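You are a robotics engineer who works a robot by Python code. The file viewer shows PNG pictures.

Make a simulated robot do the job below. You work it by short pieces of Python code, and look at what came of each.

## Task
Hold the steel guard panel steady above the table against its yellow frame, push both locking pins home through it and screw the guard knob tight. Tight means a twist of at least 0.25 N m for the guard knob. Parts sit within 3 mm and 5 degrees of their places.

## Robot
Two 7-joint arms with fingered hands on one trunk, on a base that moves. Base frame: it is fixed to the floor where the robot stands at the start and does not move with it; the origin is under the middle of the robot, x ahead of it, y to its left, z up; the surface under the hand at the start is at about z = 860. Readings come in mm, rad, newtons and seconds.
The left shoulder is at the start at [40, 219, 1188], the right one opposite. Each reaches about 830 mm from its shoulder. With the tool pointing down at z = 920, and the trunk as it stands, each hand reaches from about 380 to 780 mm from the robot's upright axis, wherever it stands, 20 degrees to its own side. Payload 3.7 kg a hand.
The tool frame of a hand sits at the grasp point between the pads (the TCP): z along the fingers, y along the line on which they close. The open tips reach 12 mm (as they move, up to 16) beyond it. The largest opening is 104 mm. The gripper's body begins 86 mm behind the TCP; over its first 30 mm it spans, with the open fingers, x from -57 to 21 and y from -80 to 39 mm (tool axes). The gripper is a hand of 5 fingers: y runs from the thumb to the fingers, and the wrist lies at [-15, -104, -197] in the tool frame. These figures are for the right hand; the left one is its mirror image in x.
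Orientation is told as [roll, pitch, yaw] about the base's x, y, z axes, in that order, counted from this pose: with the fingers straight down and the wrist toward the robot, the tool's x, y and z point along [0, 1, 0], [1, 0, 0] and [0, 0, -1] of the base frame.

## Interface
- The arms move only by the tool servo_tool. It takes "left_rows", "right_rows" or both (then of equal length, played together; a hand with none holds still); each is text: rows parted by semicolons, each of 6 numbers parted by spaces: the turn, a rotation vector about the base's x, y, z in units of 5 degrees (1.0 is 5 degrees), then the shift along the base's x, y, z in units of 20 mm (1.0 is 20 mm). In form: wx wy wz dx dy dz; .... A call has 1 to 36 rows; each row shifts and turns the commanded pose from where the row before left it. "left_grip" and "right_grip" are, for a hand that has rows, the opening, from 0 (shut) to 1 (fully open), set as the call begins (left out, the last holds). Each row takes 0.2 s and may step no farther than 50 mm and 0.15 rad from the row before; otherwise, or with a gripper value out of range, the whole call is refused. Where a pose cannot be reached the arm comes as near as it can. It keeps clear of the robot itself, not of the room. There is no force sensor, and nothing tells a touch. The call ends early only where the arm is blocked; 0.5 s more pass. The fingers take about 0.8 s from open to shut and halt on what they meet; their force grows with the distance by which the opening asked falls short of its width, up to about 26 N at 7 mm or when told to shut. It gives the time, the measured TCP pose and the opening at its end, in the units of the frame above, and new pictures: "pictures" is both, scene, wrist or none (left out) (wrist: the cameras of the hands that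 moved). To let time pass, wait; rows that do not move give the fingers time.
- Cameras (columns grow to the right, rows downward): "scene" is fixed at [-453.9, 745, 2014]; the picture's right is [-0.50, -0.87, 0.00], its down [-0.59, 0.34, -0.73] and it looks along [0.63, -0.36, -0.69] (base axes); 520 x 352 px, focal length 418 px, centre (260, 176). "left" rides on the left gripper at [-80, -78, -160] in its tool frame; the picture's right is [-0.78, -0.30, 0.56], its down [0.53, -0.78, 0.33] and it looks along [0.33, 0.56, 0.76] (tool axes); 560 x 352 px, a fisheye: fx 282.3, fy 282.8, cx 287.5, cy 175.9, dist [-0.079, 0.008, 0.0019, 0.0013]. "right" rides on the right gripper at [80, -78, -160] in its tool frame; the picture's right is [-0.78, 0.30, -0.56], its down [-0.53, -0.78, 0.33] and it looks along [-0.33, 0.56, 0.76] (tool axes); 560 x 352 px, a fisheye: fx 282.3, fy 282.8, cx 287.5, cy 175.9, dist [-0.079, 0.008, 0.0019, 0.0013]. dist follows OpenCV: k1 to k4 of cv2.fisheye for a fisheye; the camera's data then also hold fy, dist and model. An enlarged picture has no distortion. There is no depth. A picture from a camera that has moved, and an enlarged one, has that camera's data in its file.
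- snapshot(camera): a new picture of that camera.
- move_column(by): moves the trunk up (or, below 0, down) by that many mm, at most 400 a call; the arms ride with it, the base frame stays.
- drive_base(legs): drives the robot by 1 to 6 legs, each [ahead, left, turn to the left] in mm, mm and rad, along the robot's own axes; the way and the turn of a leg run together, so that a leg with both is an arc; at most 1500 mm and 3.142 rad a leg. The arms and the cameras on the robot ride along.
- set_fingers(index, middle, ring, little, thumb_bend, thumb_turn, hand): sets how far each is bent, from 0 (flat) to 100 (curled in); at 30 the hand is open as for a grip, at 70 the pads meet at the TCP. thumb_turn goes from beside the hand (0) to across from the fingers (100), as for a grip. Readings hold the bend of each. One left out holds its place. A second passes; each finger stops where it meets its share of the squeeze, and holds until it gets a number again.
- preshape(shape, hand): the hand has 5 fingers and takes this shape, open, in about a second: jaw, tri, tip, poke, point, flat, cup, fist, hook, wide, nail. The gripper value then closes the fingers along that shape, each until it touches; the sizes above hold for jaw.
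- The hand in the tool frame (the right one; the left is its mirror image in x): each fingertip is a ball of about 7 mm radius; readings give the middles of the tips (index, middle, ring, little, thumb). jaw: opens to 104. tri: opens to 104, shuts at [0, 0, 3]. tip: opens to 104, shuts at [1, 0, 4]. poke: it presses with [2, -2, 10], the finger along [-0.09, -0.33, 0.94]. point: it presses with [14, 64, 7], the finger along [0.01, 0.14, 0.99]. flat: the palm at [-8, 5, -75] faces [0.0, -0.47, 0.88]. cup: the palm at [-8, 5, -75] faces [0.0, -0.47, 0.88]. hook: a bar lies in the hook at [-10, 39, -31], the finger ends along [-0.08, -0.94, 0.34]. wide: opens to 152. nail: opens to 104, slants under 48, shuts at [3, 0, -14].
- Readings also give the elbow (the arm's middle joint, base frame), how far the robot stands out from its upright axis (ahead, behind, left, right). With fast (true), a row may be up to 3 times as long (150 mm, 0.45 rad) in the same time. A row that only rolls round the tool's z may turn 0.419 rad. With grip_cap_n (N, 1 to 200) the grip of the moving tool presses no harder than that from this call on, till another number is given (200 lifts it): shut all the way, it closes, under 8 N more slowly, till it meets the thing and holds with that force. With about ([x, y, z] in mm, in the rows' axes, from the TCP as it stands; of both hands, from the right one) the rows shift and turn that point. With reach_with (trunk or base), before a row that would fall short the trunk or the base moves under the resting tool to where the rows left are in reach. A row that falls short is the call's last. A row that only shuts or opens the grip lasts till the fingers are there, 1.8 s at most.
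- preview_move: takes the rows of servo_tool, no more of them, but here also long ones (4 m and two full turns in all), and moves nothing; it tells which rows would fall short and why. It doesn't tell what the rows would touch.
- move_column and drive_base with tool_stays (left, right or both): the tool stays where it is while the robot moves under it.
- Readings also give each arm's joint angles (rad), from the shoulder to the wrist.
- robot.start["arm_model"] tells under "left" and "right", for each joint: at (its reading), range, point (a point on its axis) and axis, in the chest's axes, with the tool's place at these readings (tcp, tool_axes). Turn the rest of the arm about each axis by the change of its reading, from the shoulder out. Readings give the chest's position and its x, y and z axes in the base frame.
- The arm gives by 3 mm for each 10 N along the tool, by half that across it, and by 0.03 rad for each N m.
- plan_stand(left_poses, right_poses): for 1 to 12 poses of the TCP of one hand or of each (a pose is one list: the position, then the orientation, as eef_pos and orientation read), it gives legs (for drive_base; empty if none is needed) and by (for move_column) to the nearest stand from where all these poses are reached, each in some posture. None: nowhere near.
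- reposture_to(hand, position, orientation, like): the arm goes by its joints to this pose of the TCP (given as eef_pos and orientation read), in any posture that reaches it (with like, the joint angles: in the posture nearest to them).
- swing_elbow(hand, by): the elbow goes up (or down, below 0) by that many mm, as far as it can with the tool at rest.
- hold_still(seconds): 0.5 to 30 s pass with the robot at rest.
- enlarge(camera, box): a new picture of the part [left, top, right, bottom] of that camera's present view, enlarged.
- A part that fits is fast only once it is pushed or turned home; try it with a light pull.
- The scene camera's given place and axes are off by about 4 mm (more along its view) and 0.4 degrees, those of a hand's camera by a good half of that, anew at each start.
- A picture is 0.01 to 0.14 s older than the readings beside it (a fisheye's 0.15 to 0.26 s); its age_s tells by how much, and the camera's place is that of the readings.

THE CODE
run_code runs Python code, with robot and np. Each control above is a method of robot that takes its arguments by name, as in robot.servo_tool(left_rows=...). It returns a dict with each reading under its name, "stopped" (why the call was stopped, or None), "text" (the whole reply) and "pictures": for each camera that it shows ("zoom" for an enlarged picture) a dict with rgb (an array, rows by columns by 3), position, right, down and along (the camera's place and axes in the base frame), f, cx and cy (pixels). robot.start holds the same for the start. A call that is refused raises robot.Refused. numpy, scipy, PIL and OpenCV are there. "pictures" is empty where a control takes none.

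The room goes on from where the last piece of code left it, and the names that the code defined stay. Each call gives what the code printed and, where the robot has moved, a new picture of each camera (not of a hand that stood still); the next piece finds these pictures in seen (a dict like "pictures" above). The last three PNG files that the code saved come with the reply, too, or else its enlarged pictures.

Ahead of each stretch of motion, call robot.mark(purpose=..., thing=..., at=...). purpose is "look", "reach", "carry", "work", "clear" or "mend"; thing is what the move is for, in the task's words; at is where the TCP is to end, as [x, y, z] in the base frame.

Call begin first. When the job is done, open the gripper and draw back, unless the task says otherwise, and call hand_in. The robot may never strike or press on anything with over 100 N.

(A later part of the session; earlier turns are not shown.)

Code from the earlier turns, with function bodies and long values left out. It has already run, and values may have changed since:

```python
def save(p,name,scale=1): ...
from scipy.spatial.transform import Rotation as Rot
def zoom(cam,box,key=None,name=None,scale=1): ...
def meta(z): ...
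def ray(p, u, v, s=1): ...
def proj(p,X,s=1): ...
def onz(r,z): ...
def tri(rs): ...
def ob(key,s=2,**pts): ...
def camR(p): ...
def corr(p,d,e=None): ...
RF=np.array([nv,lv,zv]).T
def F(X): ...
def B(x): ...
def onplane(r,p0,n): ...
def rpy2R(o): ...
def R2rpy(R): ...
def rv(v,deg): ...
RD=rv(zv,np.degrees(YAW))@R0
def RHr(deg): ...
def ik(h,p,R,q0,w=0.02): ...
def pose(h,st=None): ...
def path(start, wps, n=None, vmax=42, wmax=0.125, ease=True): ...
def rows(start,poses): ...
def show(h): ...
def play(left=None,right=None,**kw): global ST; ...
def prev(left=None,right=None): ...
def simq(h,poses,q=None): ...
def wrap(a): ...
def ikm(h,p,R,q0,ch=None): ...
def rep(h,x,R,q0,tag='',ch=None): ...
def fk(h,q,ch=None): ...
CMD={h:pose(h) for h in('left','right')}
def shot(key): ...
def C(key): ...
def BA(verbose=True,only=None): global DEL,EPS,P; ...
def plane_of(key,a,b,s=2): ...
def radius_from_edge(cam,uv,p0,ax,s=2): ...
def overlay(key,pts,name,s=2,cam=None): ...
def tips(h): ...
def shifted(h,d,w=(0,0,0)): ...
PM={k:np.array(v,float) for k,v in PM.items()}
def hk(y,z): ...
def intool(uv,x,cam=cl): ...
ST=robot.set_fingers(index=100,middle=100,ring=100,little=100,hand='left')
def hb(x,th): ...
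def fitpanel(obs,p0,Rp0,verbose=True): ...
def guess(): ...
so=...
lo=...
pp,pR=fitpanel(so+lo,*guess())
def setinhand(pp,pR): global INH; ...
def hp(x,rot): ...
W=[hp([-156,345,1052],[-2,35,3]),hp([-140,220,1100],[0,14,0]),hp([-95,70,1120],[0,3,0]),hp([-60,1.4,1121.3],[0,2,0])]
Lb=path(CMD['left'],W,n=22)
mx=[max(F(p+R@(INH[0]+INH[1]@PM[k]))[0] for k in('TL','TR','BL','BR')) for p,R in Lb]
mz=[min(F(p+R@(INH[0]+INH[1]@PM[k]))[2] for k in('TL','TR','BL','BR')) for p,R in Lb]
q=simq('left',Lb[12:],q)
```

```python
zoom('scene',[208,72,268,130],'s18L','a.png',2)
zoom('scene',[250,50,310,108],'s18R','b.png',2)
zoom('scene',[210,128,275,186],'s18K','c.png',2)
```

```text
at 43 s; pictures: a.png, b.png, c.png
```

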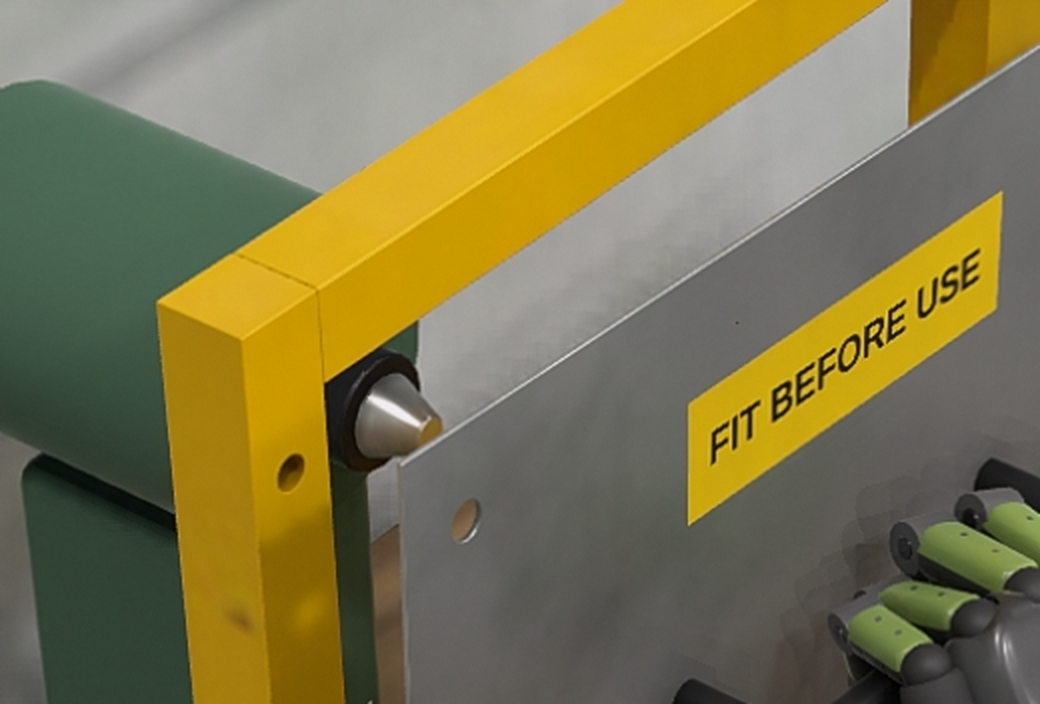

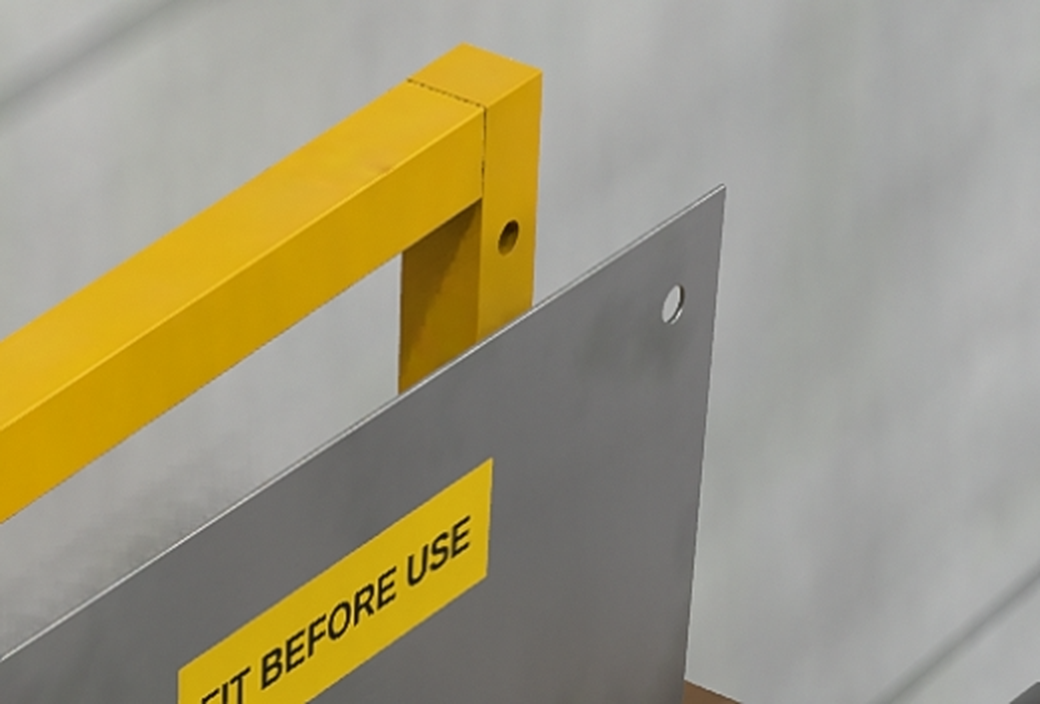

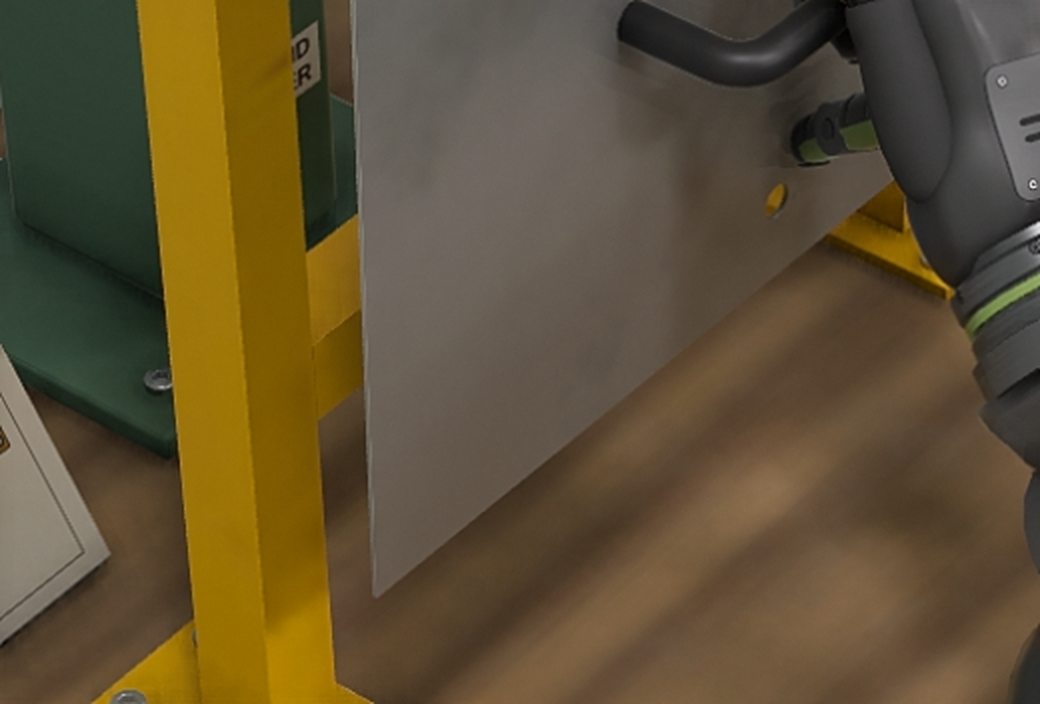

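```python
zoom('left',[480,190,560,352],'l18c','a.png',2)
zoom('left',[270,300,370,352],'l18k','b.png',2)
zoom('left',[330,20,390,80],'l18r','c.png',2)
```

```text
at 43 s; pictures: a.png, b.png, c.png
```

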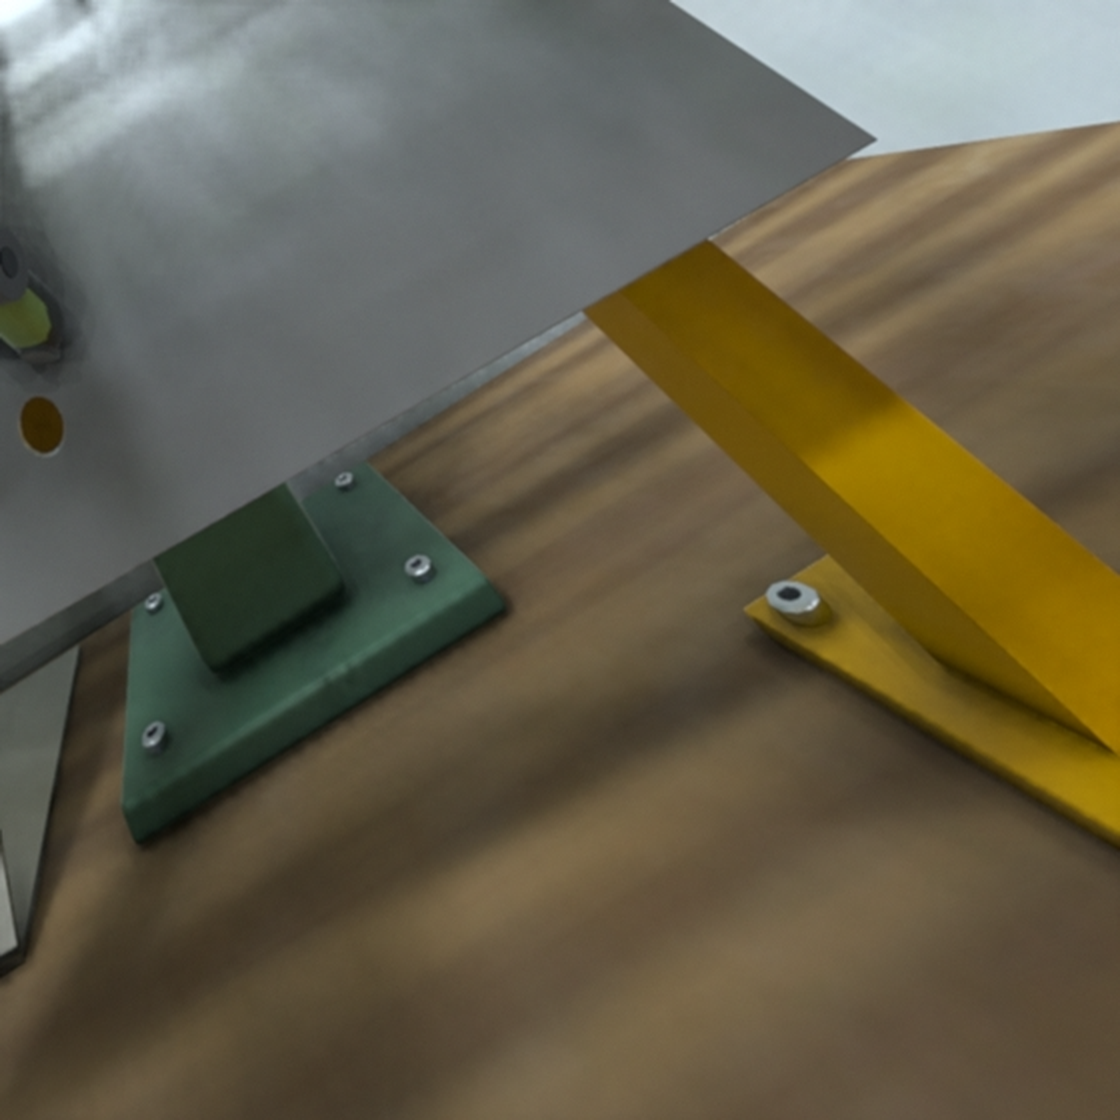

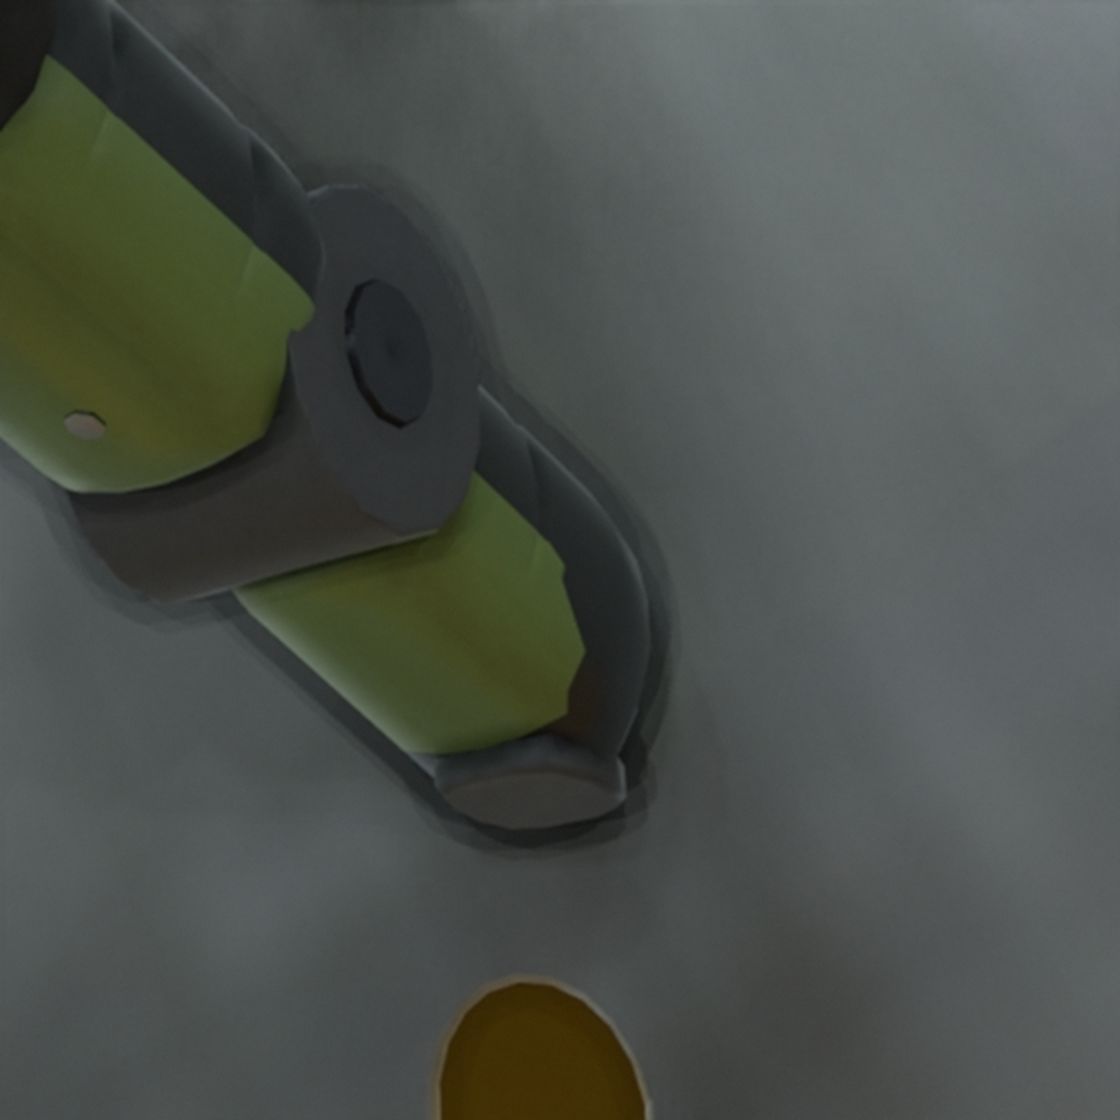

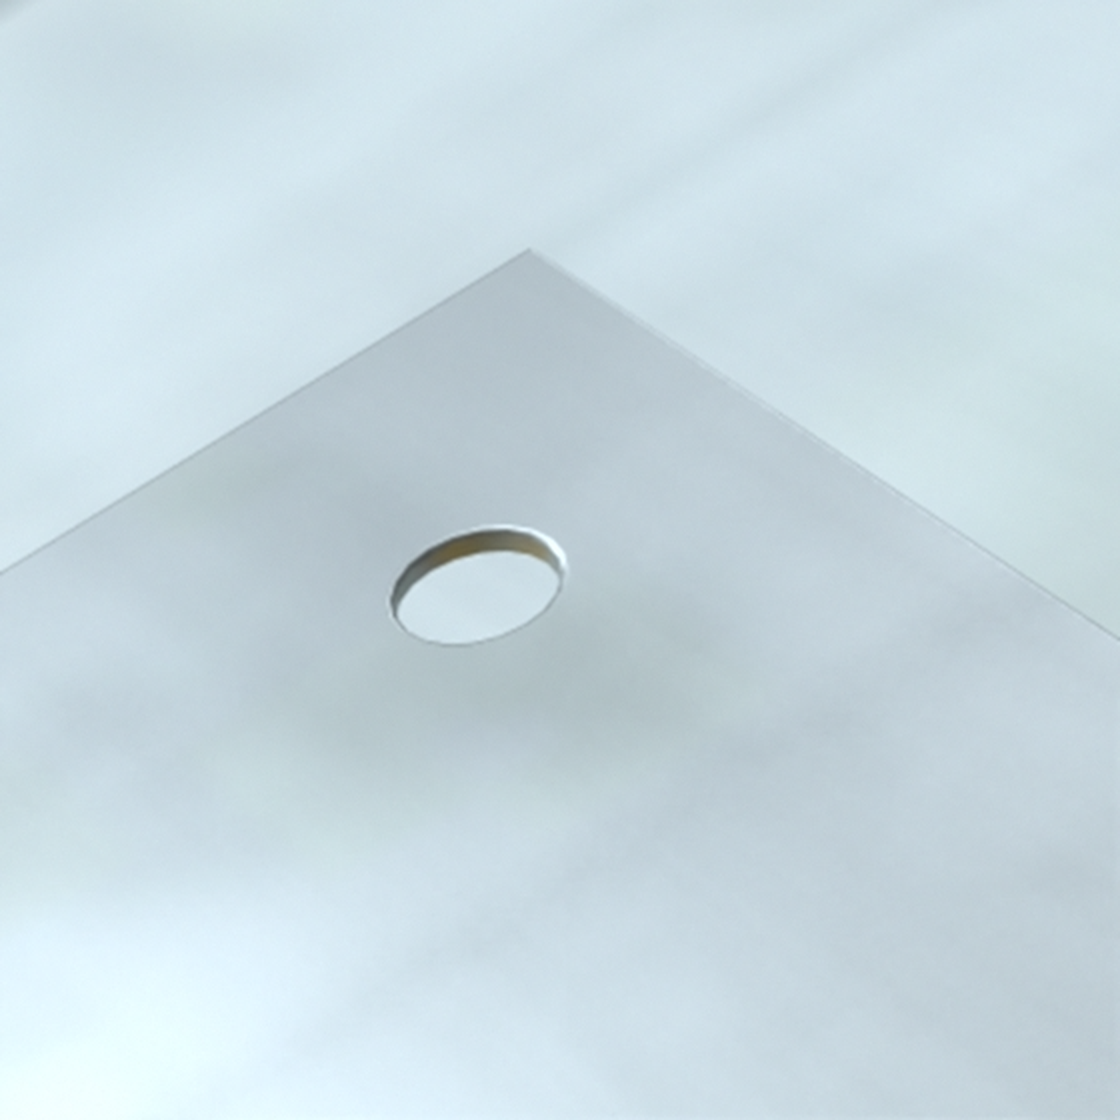

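```python
ob('s18L',hL=(290.5,472),q18labTR=(1003,190),q18labBR=(996,307))
ob('s18R',hR=(509,236.5),q18hR=(673,304),q18TR=(726,185),topRR=(542,71),topRj=(485,107))
ob('s18K',q18hK=(777,201))
ob('l18r',q18hR=(478,585),q18TR=(530,248))
ob('l18b',q18labTR=(73,827),q18labBR=(174,967))
ob('l18c',q18hK=(42,426),bRbl=(789,594))
BA(only=['hL','hR','hK','pin2','knob','q18hR','q18hK','q18TR'])
so=[('s18L','TL',402,463),('s18L','hL',466,520.5),('s18L','labTL',689,403),('s18L','labBL',689,526),('s18L','labTR',1003,190),('s18L','labBR',996,307),('s18R','hR',673,304),('s18R','TR',726,185),('s18K','hK',777,201),('s18K','BL',377,598)]
lo=[('l18r','hR',478,585),('l18r','TR',530,248),('l18b','labTR',73,827),('l18b','labBR',174,967),('l18c','BR',877,139),('l18c','hK',42,426)]
fitpanel(so,*guess());fitpanel(lo,*guess());pp,pR=fitpanel(so+lo,*guess())
for k in ('hL','hR','hK'): print(k,F(pp+pR@PM[k]))
```

```text
[[-4.46  1.29  8.59  0.24 -0.18 -0.32]
 [-0.76  0.66 -0.27  0.21  0.26  0.1 ]
 [-1.58 -0.18  0.64  0.04 -0.15  0.01]]
l [-0.02 -0.02  0.02] [-0.02 -0.   -0.01]
l [-0.37 -0.2  -0.15] [-0.04  0.03 -0.  ]
l [0.18 0.49 0.44] [ 0.07 -0.07  0.02]
l [-0.05 -0.16 -0.28] [ 0.01  0.03 -0.  ]
l [ 0.01 -0.09  0.08] [ 0.04  0.01 -0.02]
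r [ 0.16  0.58 -0.85] [0.08 0.03 0.01]
r [ 0.   -0.03  0.47] [-0.01 -0.06  0.02]
r [-0.32 -0.28  0.14] [-0.02  0.04 -0.02]
r [ 0.   -0.05 -0.26] [ 0.02  0.   -0.01]
r [ 0.35 -0.12  0.25] [-0.04 -0.04  0.01]
rms 0.31844504165909565 [('r_frame', 'tip', array([-0.8,  1.4])), ('r_panel', 'topRj', array([ 0.3, -1.4]))]
hK [  -1.18    1.13 1010.64]
hL [  -2.24  171.   1231.01]
hR [  -2.38 -168.7  1231.34]
knob [-191.78 -338.09  924.63]
pin2 [-191.44 -278.72  927.68]
q18TR [ -59.71 -199.74 1254.09]
q18hK [ -60.71    3.34 1010.88]
q18hR [ -59.89 -174.27 1225.44]
res [ 1.7  1.2  0.2 -0.3 -1.5 -0.2 -2.4 -0.9 -0.4 -1.3  0.2  0.4  1.8 -0.7 -0.1  0.8 -0.5  2.1  1.1 -0.9]
 centre F [ -59.88   -0.9  1120.45] rot vs upright (n,l,z) deg [ 1.77  0.06 -0.21]
 bar centre in tool [ 13.73   7.99 -54.64] rot in hand (n,l,z of panel) [-7.44 -2.79 16.63]
res [ 0.1 -2.6 -2.1  2.   1.8 -0.3  3.1 -0.1  0.2  3.2 -0.9 -0.6]
 centre F [ -60.12   -0.61 1121.63] rot vs upright (n,l,z) deg [ 2.13  0.56 -0.2 ]
 bar centre in tool [ 14.15   9.48 -55.06] rot in hand (n,l,z of panel) [-7.16 -2.24 16.6 ]
res [ 2.5 -1.6  1.  -2.6 -1.1 -1.5 -1.9 -1.9 -0.7 -1.5  0.   0.5  0.9 -0.3 -1.3  1.2  0.2  3.3  2.6 -0.2  0.  -2.4 -3.8  0.5  1.6  0.9  4.2  2.  -0.6  4.1  2.9
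  2.5]
 centre F [ -60.2    -0.68 1120.66] rot vs upright (n,l,z) deg [ 1.95  0.27 -0.11]
 bar centre in tool [ 13.82   8.32 -55.  ] rot in hand (n,l,z of panel) [-7.3  -2.55 16.71]
hL [ -59.34  165.46 1237.08]
hR [ -60.02 -174.35 1225.52]
hK [ -60.71    3.08 1010.03]
at 43 s; pictures: none, as the robot has not moved
```

```python
setinhand(pp,pR)
HR=np.array([-2.2,-168.7,1231.3]); HL=np.array([-2.2,171.0,1231.1]); HK=np.array([-2.0,1.15,1010.7])
Lc=path(CMD['left'],[hp([-9,1.15,1120.9],[0,0,0])],n=12)
RI=RHr(-45)
def slerp(Ra,Rb,f): return Rot.from_rotvec(f*Rot.from_matrix(Rb@Ra.T).as_rotvec()).as_matrix()@Ra
Rc=path(CMD['right'],[(B([-178,-222,1110]),slerp(RD,RI,.45)),(B([-125,-182,1212]),slerp(RD,RI,.9)),(B([-82,-168.7,1231.3]),RI)])
print(len(Rc))
prev(left=Lc,right=Rc)
q=simq('right',Rc[:6]);q=simq('right',Rc[6:12],q);q=simq('right',Rc[12:],q)
```

```text
17
every row is in reach
left fingertips at the last pose, as now bent (base frame): [[639.0, 104.0, 1109.0], [628.0, 119.0, 1109.0], [614.0, 133.0, 1105.0], [614.0, 146.0, 1111.0], [667.0, 127.0, 1032.0]]
right fingertips at the last pose, as now bent (base frame): [[667.0, -34.0, 1234.0], [672.0, -45.0, 1246.0], [617.0, -94.0, 1246.0], [616.0, -103.0, 1254.0], [677.0, -58.0, 1221.0]]
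right [-182.67 -221.97 1086.02] q [ 1.22  1.4  -1.11  2.3   0.63 -0.98  0.81] err 0.0 elbow [-570.22 -444.64 1170.62] wrist [-369.63 -233.7  1208.2 ]
right [-153.55 -201.85 1175.89] q [ 1.1   1.45 -1.08  2.29 -0.17 -0.59  1.07] err 0.0 elbow [-585.89 -447.67 1169.85] wrist [-372.4  -246.91 1185.73]
right [ -82.  -168.7 1231.3] q [ 0.9   1.13 -0.8   1.94 -1.12 -0.27  1.53] err 0.0 elbow [-515.36 -415.88 1105.83] wrist [-279.23 -253.04 1167.98]
at 43 s; pictures: scene
```

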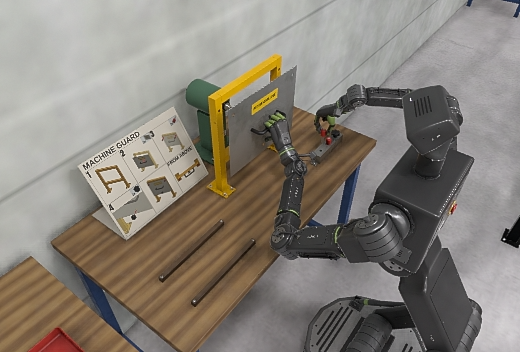

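```python
robot.mark(purpose='carry',thing='steel guard panel and first locking pin',at=Rc[-1][0].round().tolist())
play(left=Lc,right=Rc)
print(ST['left_fingertips'],ST['left_bend'],ST['right_fingertips'])
zoom('scene',[250,50,310,108],'s19R','a.png',2)
zoom('right',[200,180,320,280],'r19','b.png',2)
zoom('left',[330,10,430,90],'l19r','c.png',2)
```

```text
left F [  -7.3   -27.14 1106.  ] err [-2.44 -4.11 -1.27] rot err deg [-0.91  1.73  0.48] open 68.8 q [0.96, 0.014, -1.136, 1.166, -1.48, -0.757, 1.99] elbow [-375.08  292.86 1012.  ]
right F [ -81.29 -169.26 1231.9 ] err [ 0.71 -0.56  0.6 ] rot err deg [-0.02  0.15 -0.06] open 10.7 q [0.955, 1.159, -0.867, 1.943, -1.131, -0.298, 1.567] elbow [-519.53 -414.97 1116.9 ]
stopped None clock 47.5 chest [21.4, -49.5, 1186.9]
[[-5.9, -1.7, -43.3], [10.2, -3.9, -53.3], [25.4, -10.9, -65.1], [38.9, -5.8, -63.7], [30.6, -70.5, -10.0]] [91.0, 97.0, 100.0, 97.0, 0.0, 100.0] [[9.4, 11.7, 3.6], [-10.5, 11.5, 4.2], [-24.9, -4.9, -65.7], [-36.8, -5.2, -70.2], [-0.1, -14.8, 2.8]]
at 47 s; pictures: scene, right, left, a.png, b.png, c.png
```

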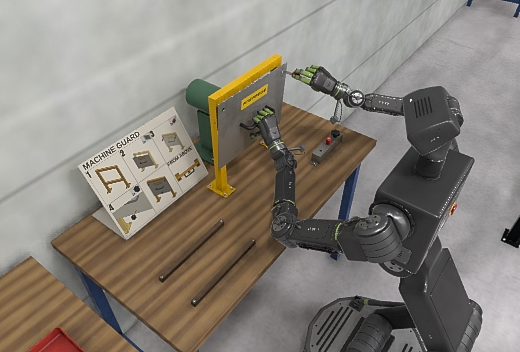

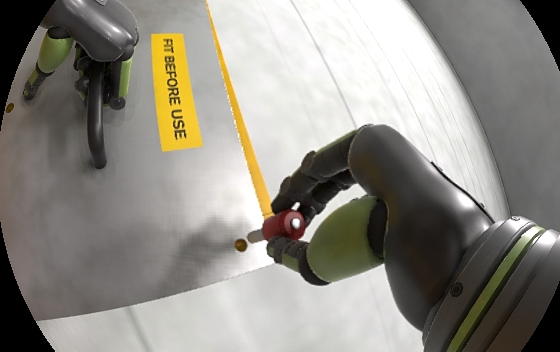

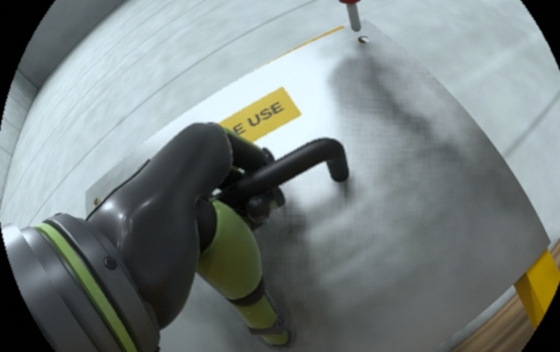

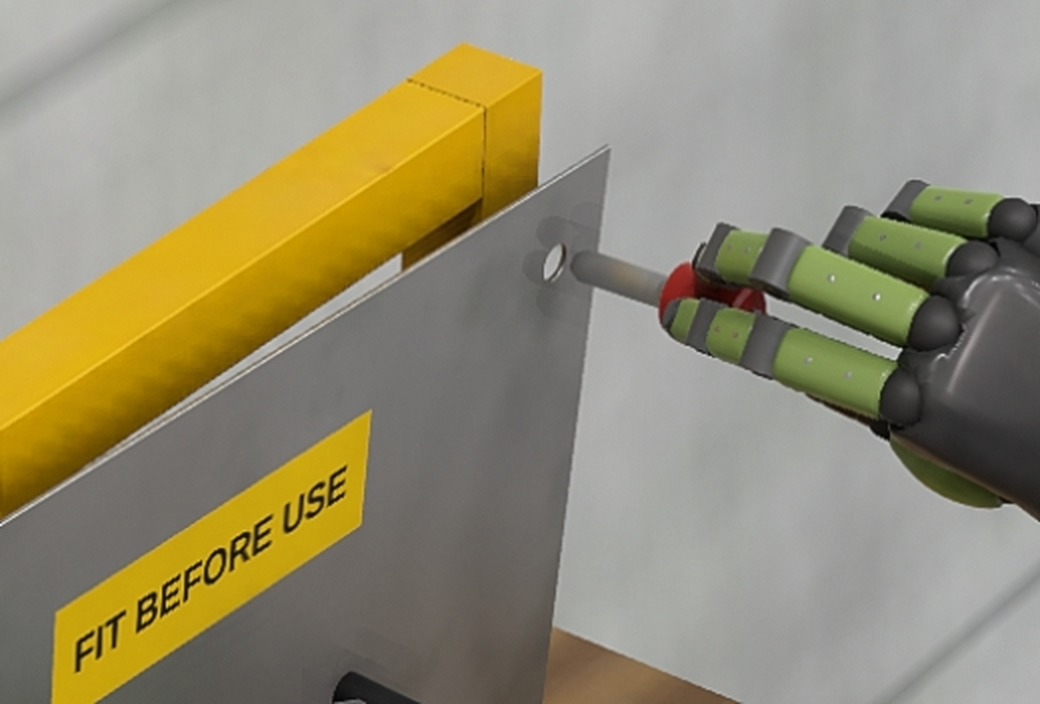

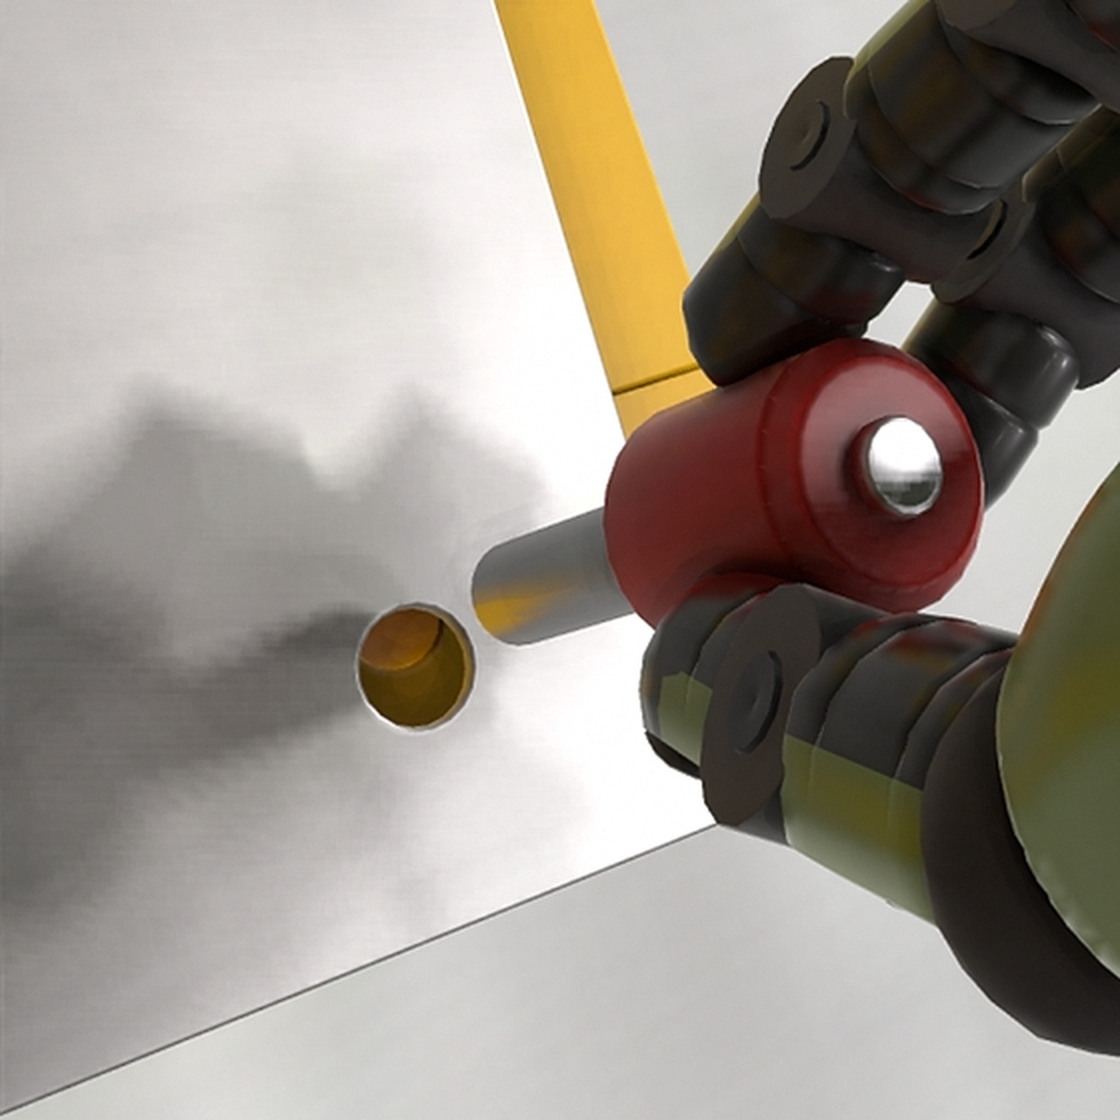

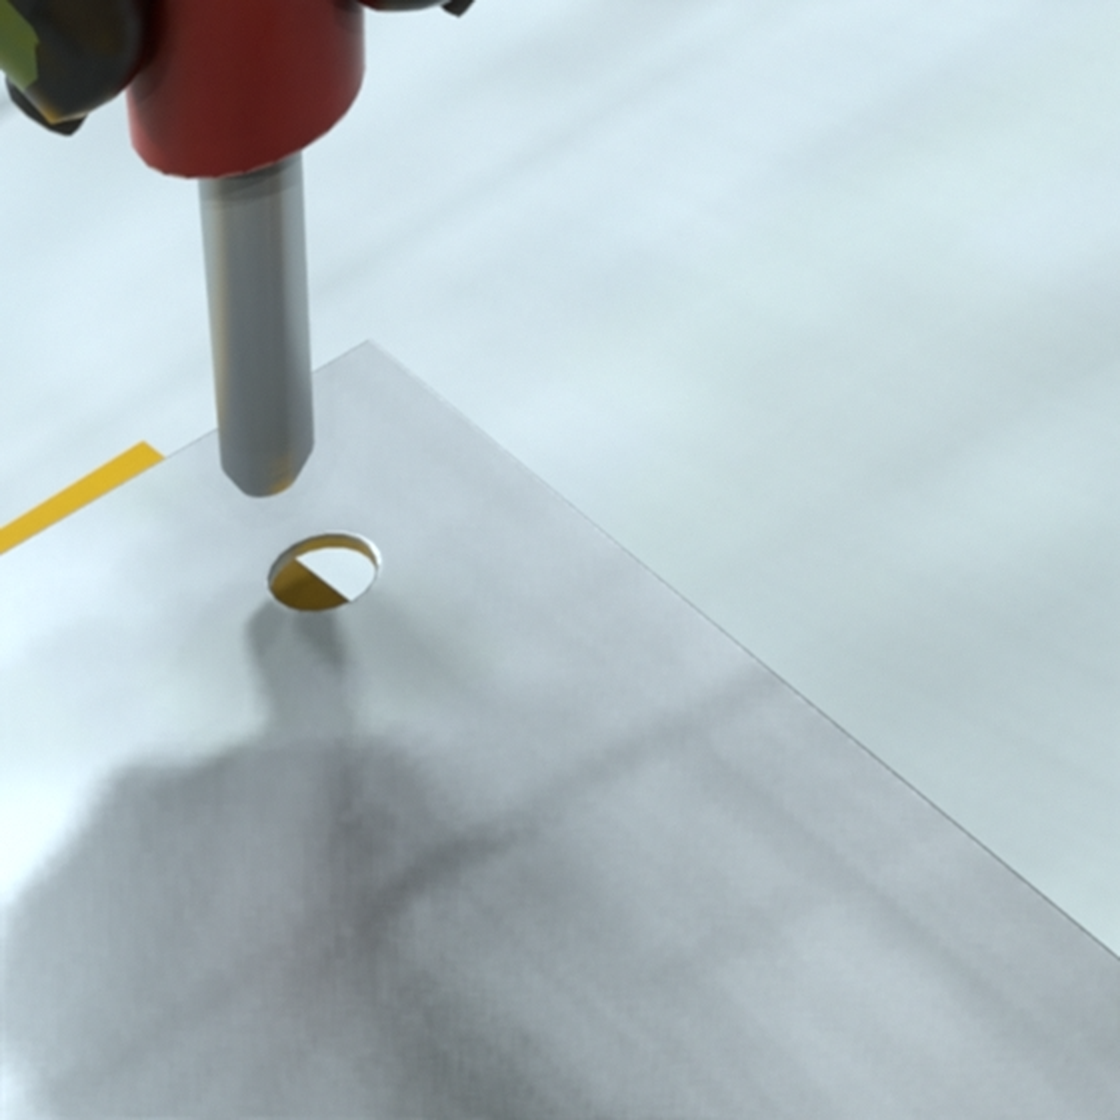

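```python
zoom('scene',[208,72,268,130],'s19L','a.png',2)
zoom('scene',[205,125,270,183],'s19K','b.png',2)
zoom('right',[0,10,230,200],'r19w','c.png',2)
```

```text
at 47 s; pictures: a.png, b.png, c.png
```

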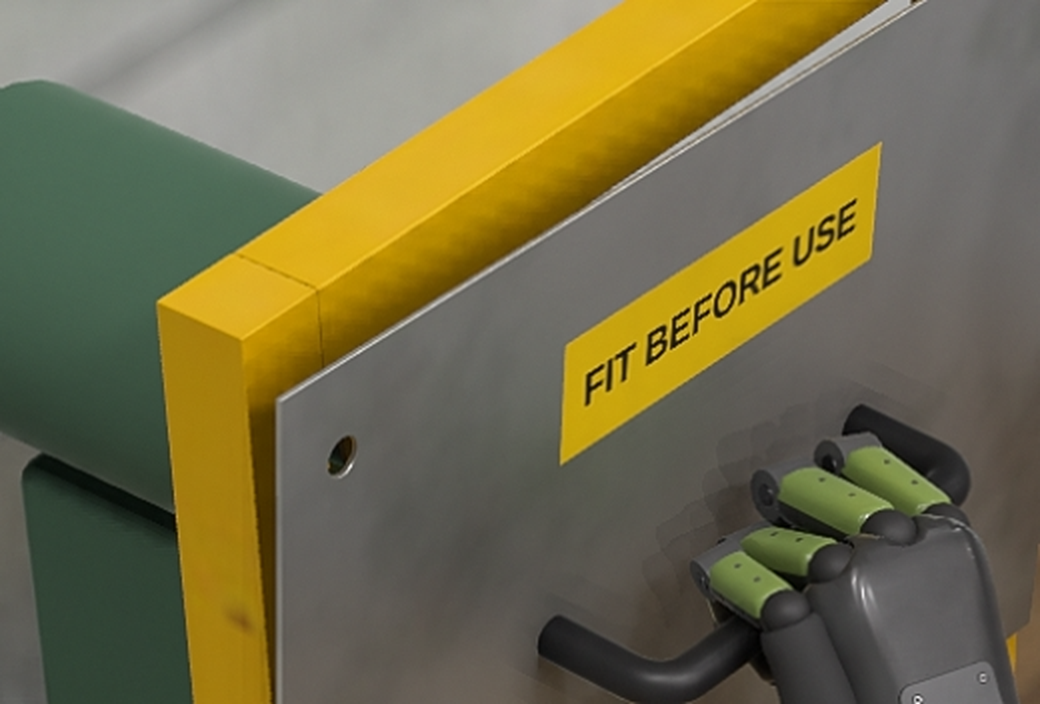

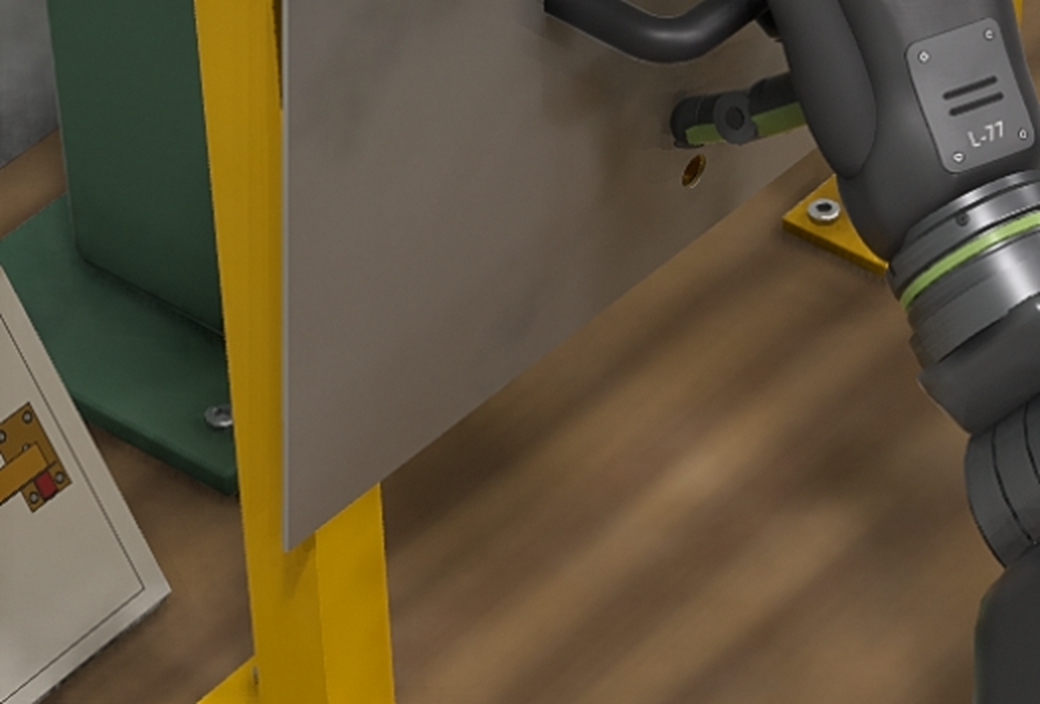

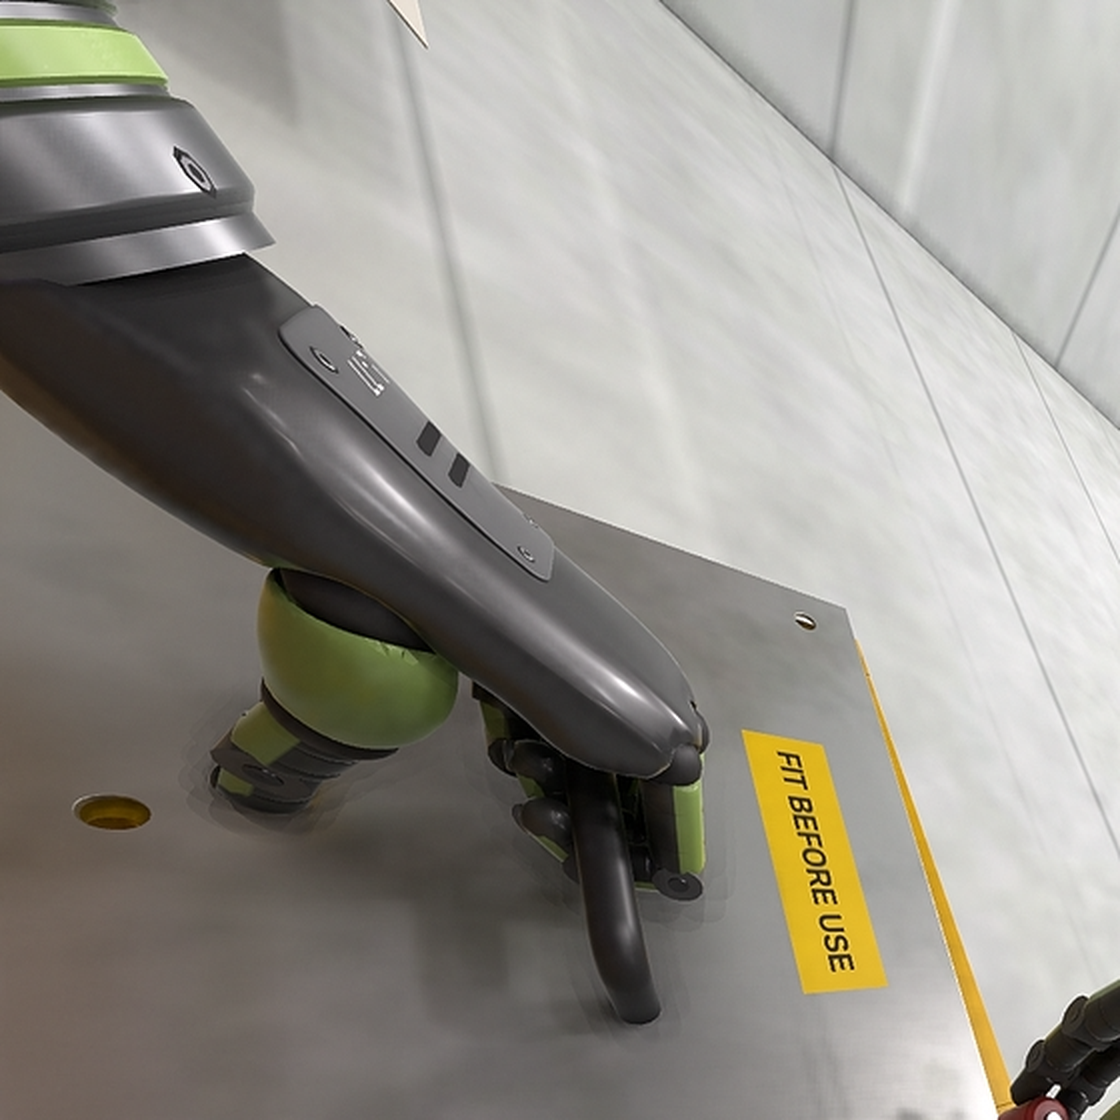

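```python
zoom('left',[75,165,135,225],'l19L','a.png',2)
zoom('left',[230,220,560,352],'l19c','b.png',2)
zoom('right',[140,20,215,160],'r19lab','c.png',2)
```

```text
at 47 s; pictures: a.png, b.png, c.png
```

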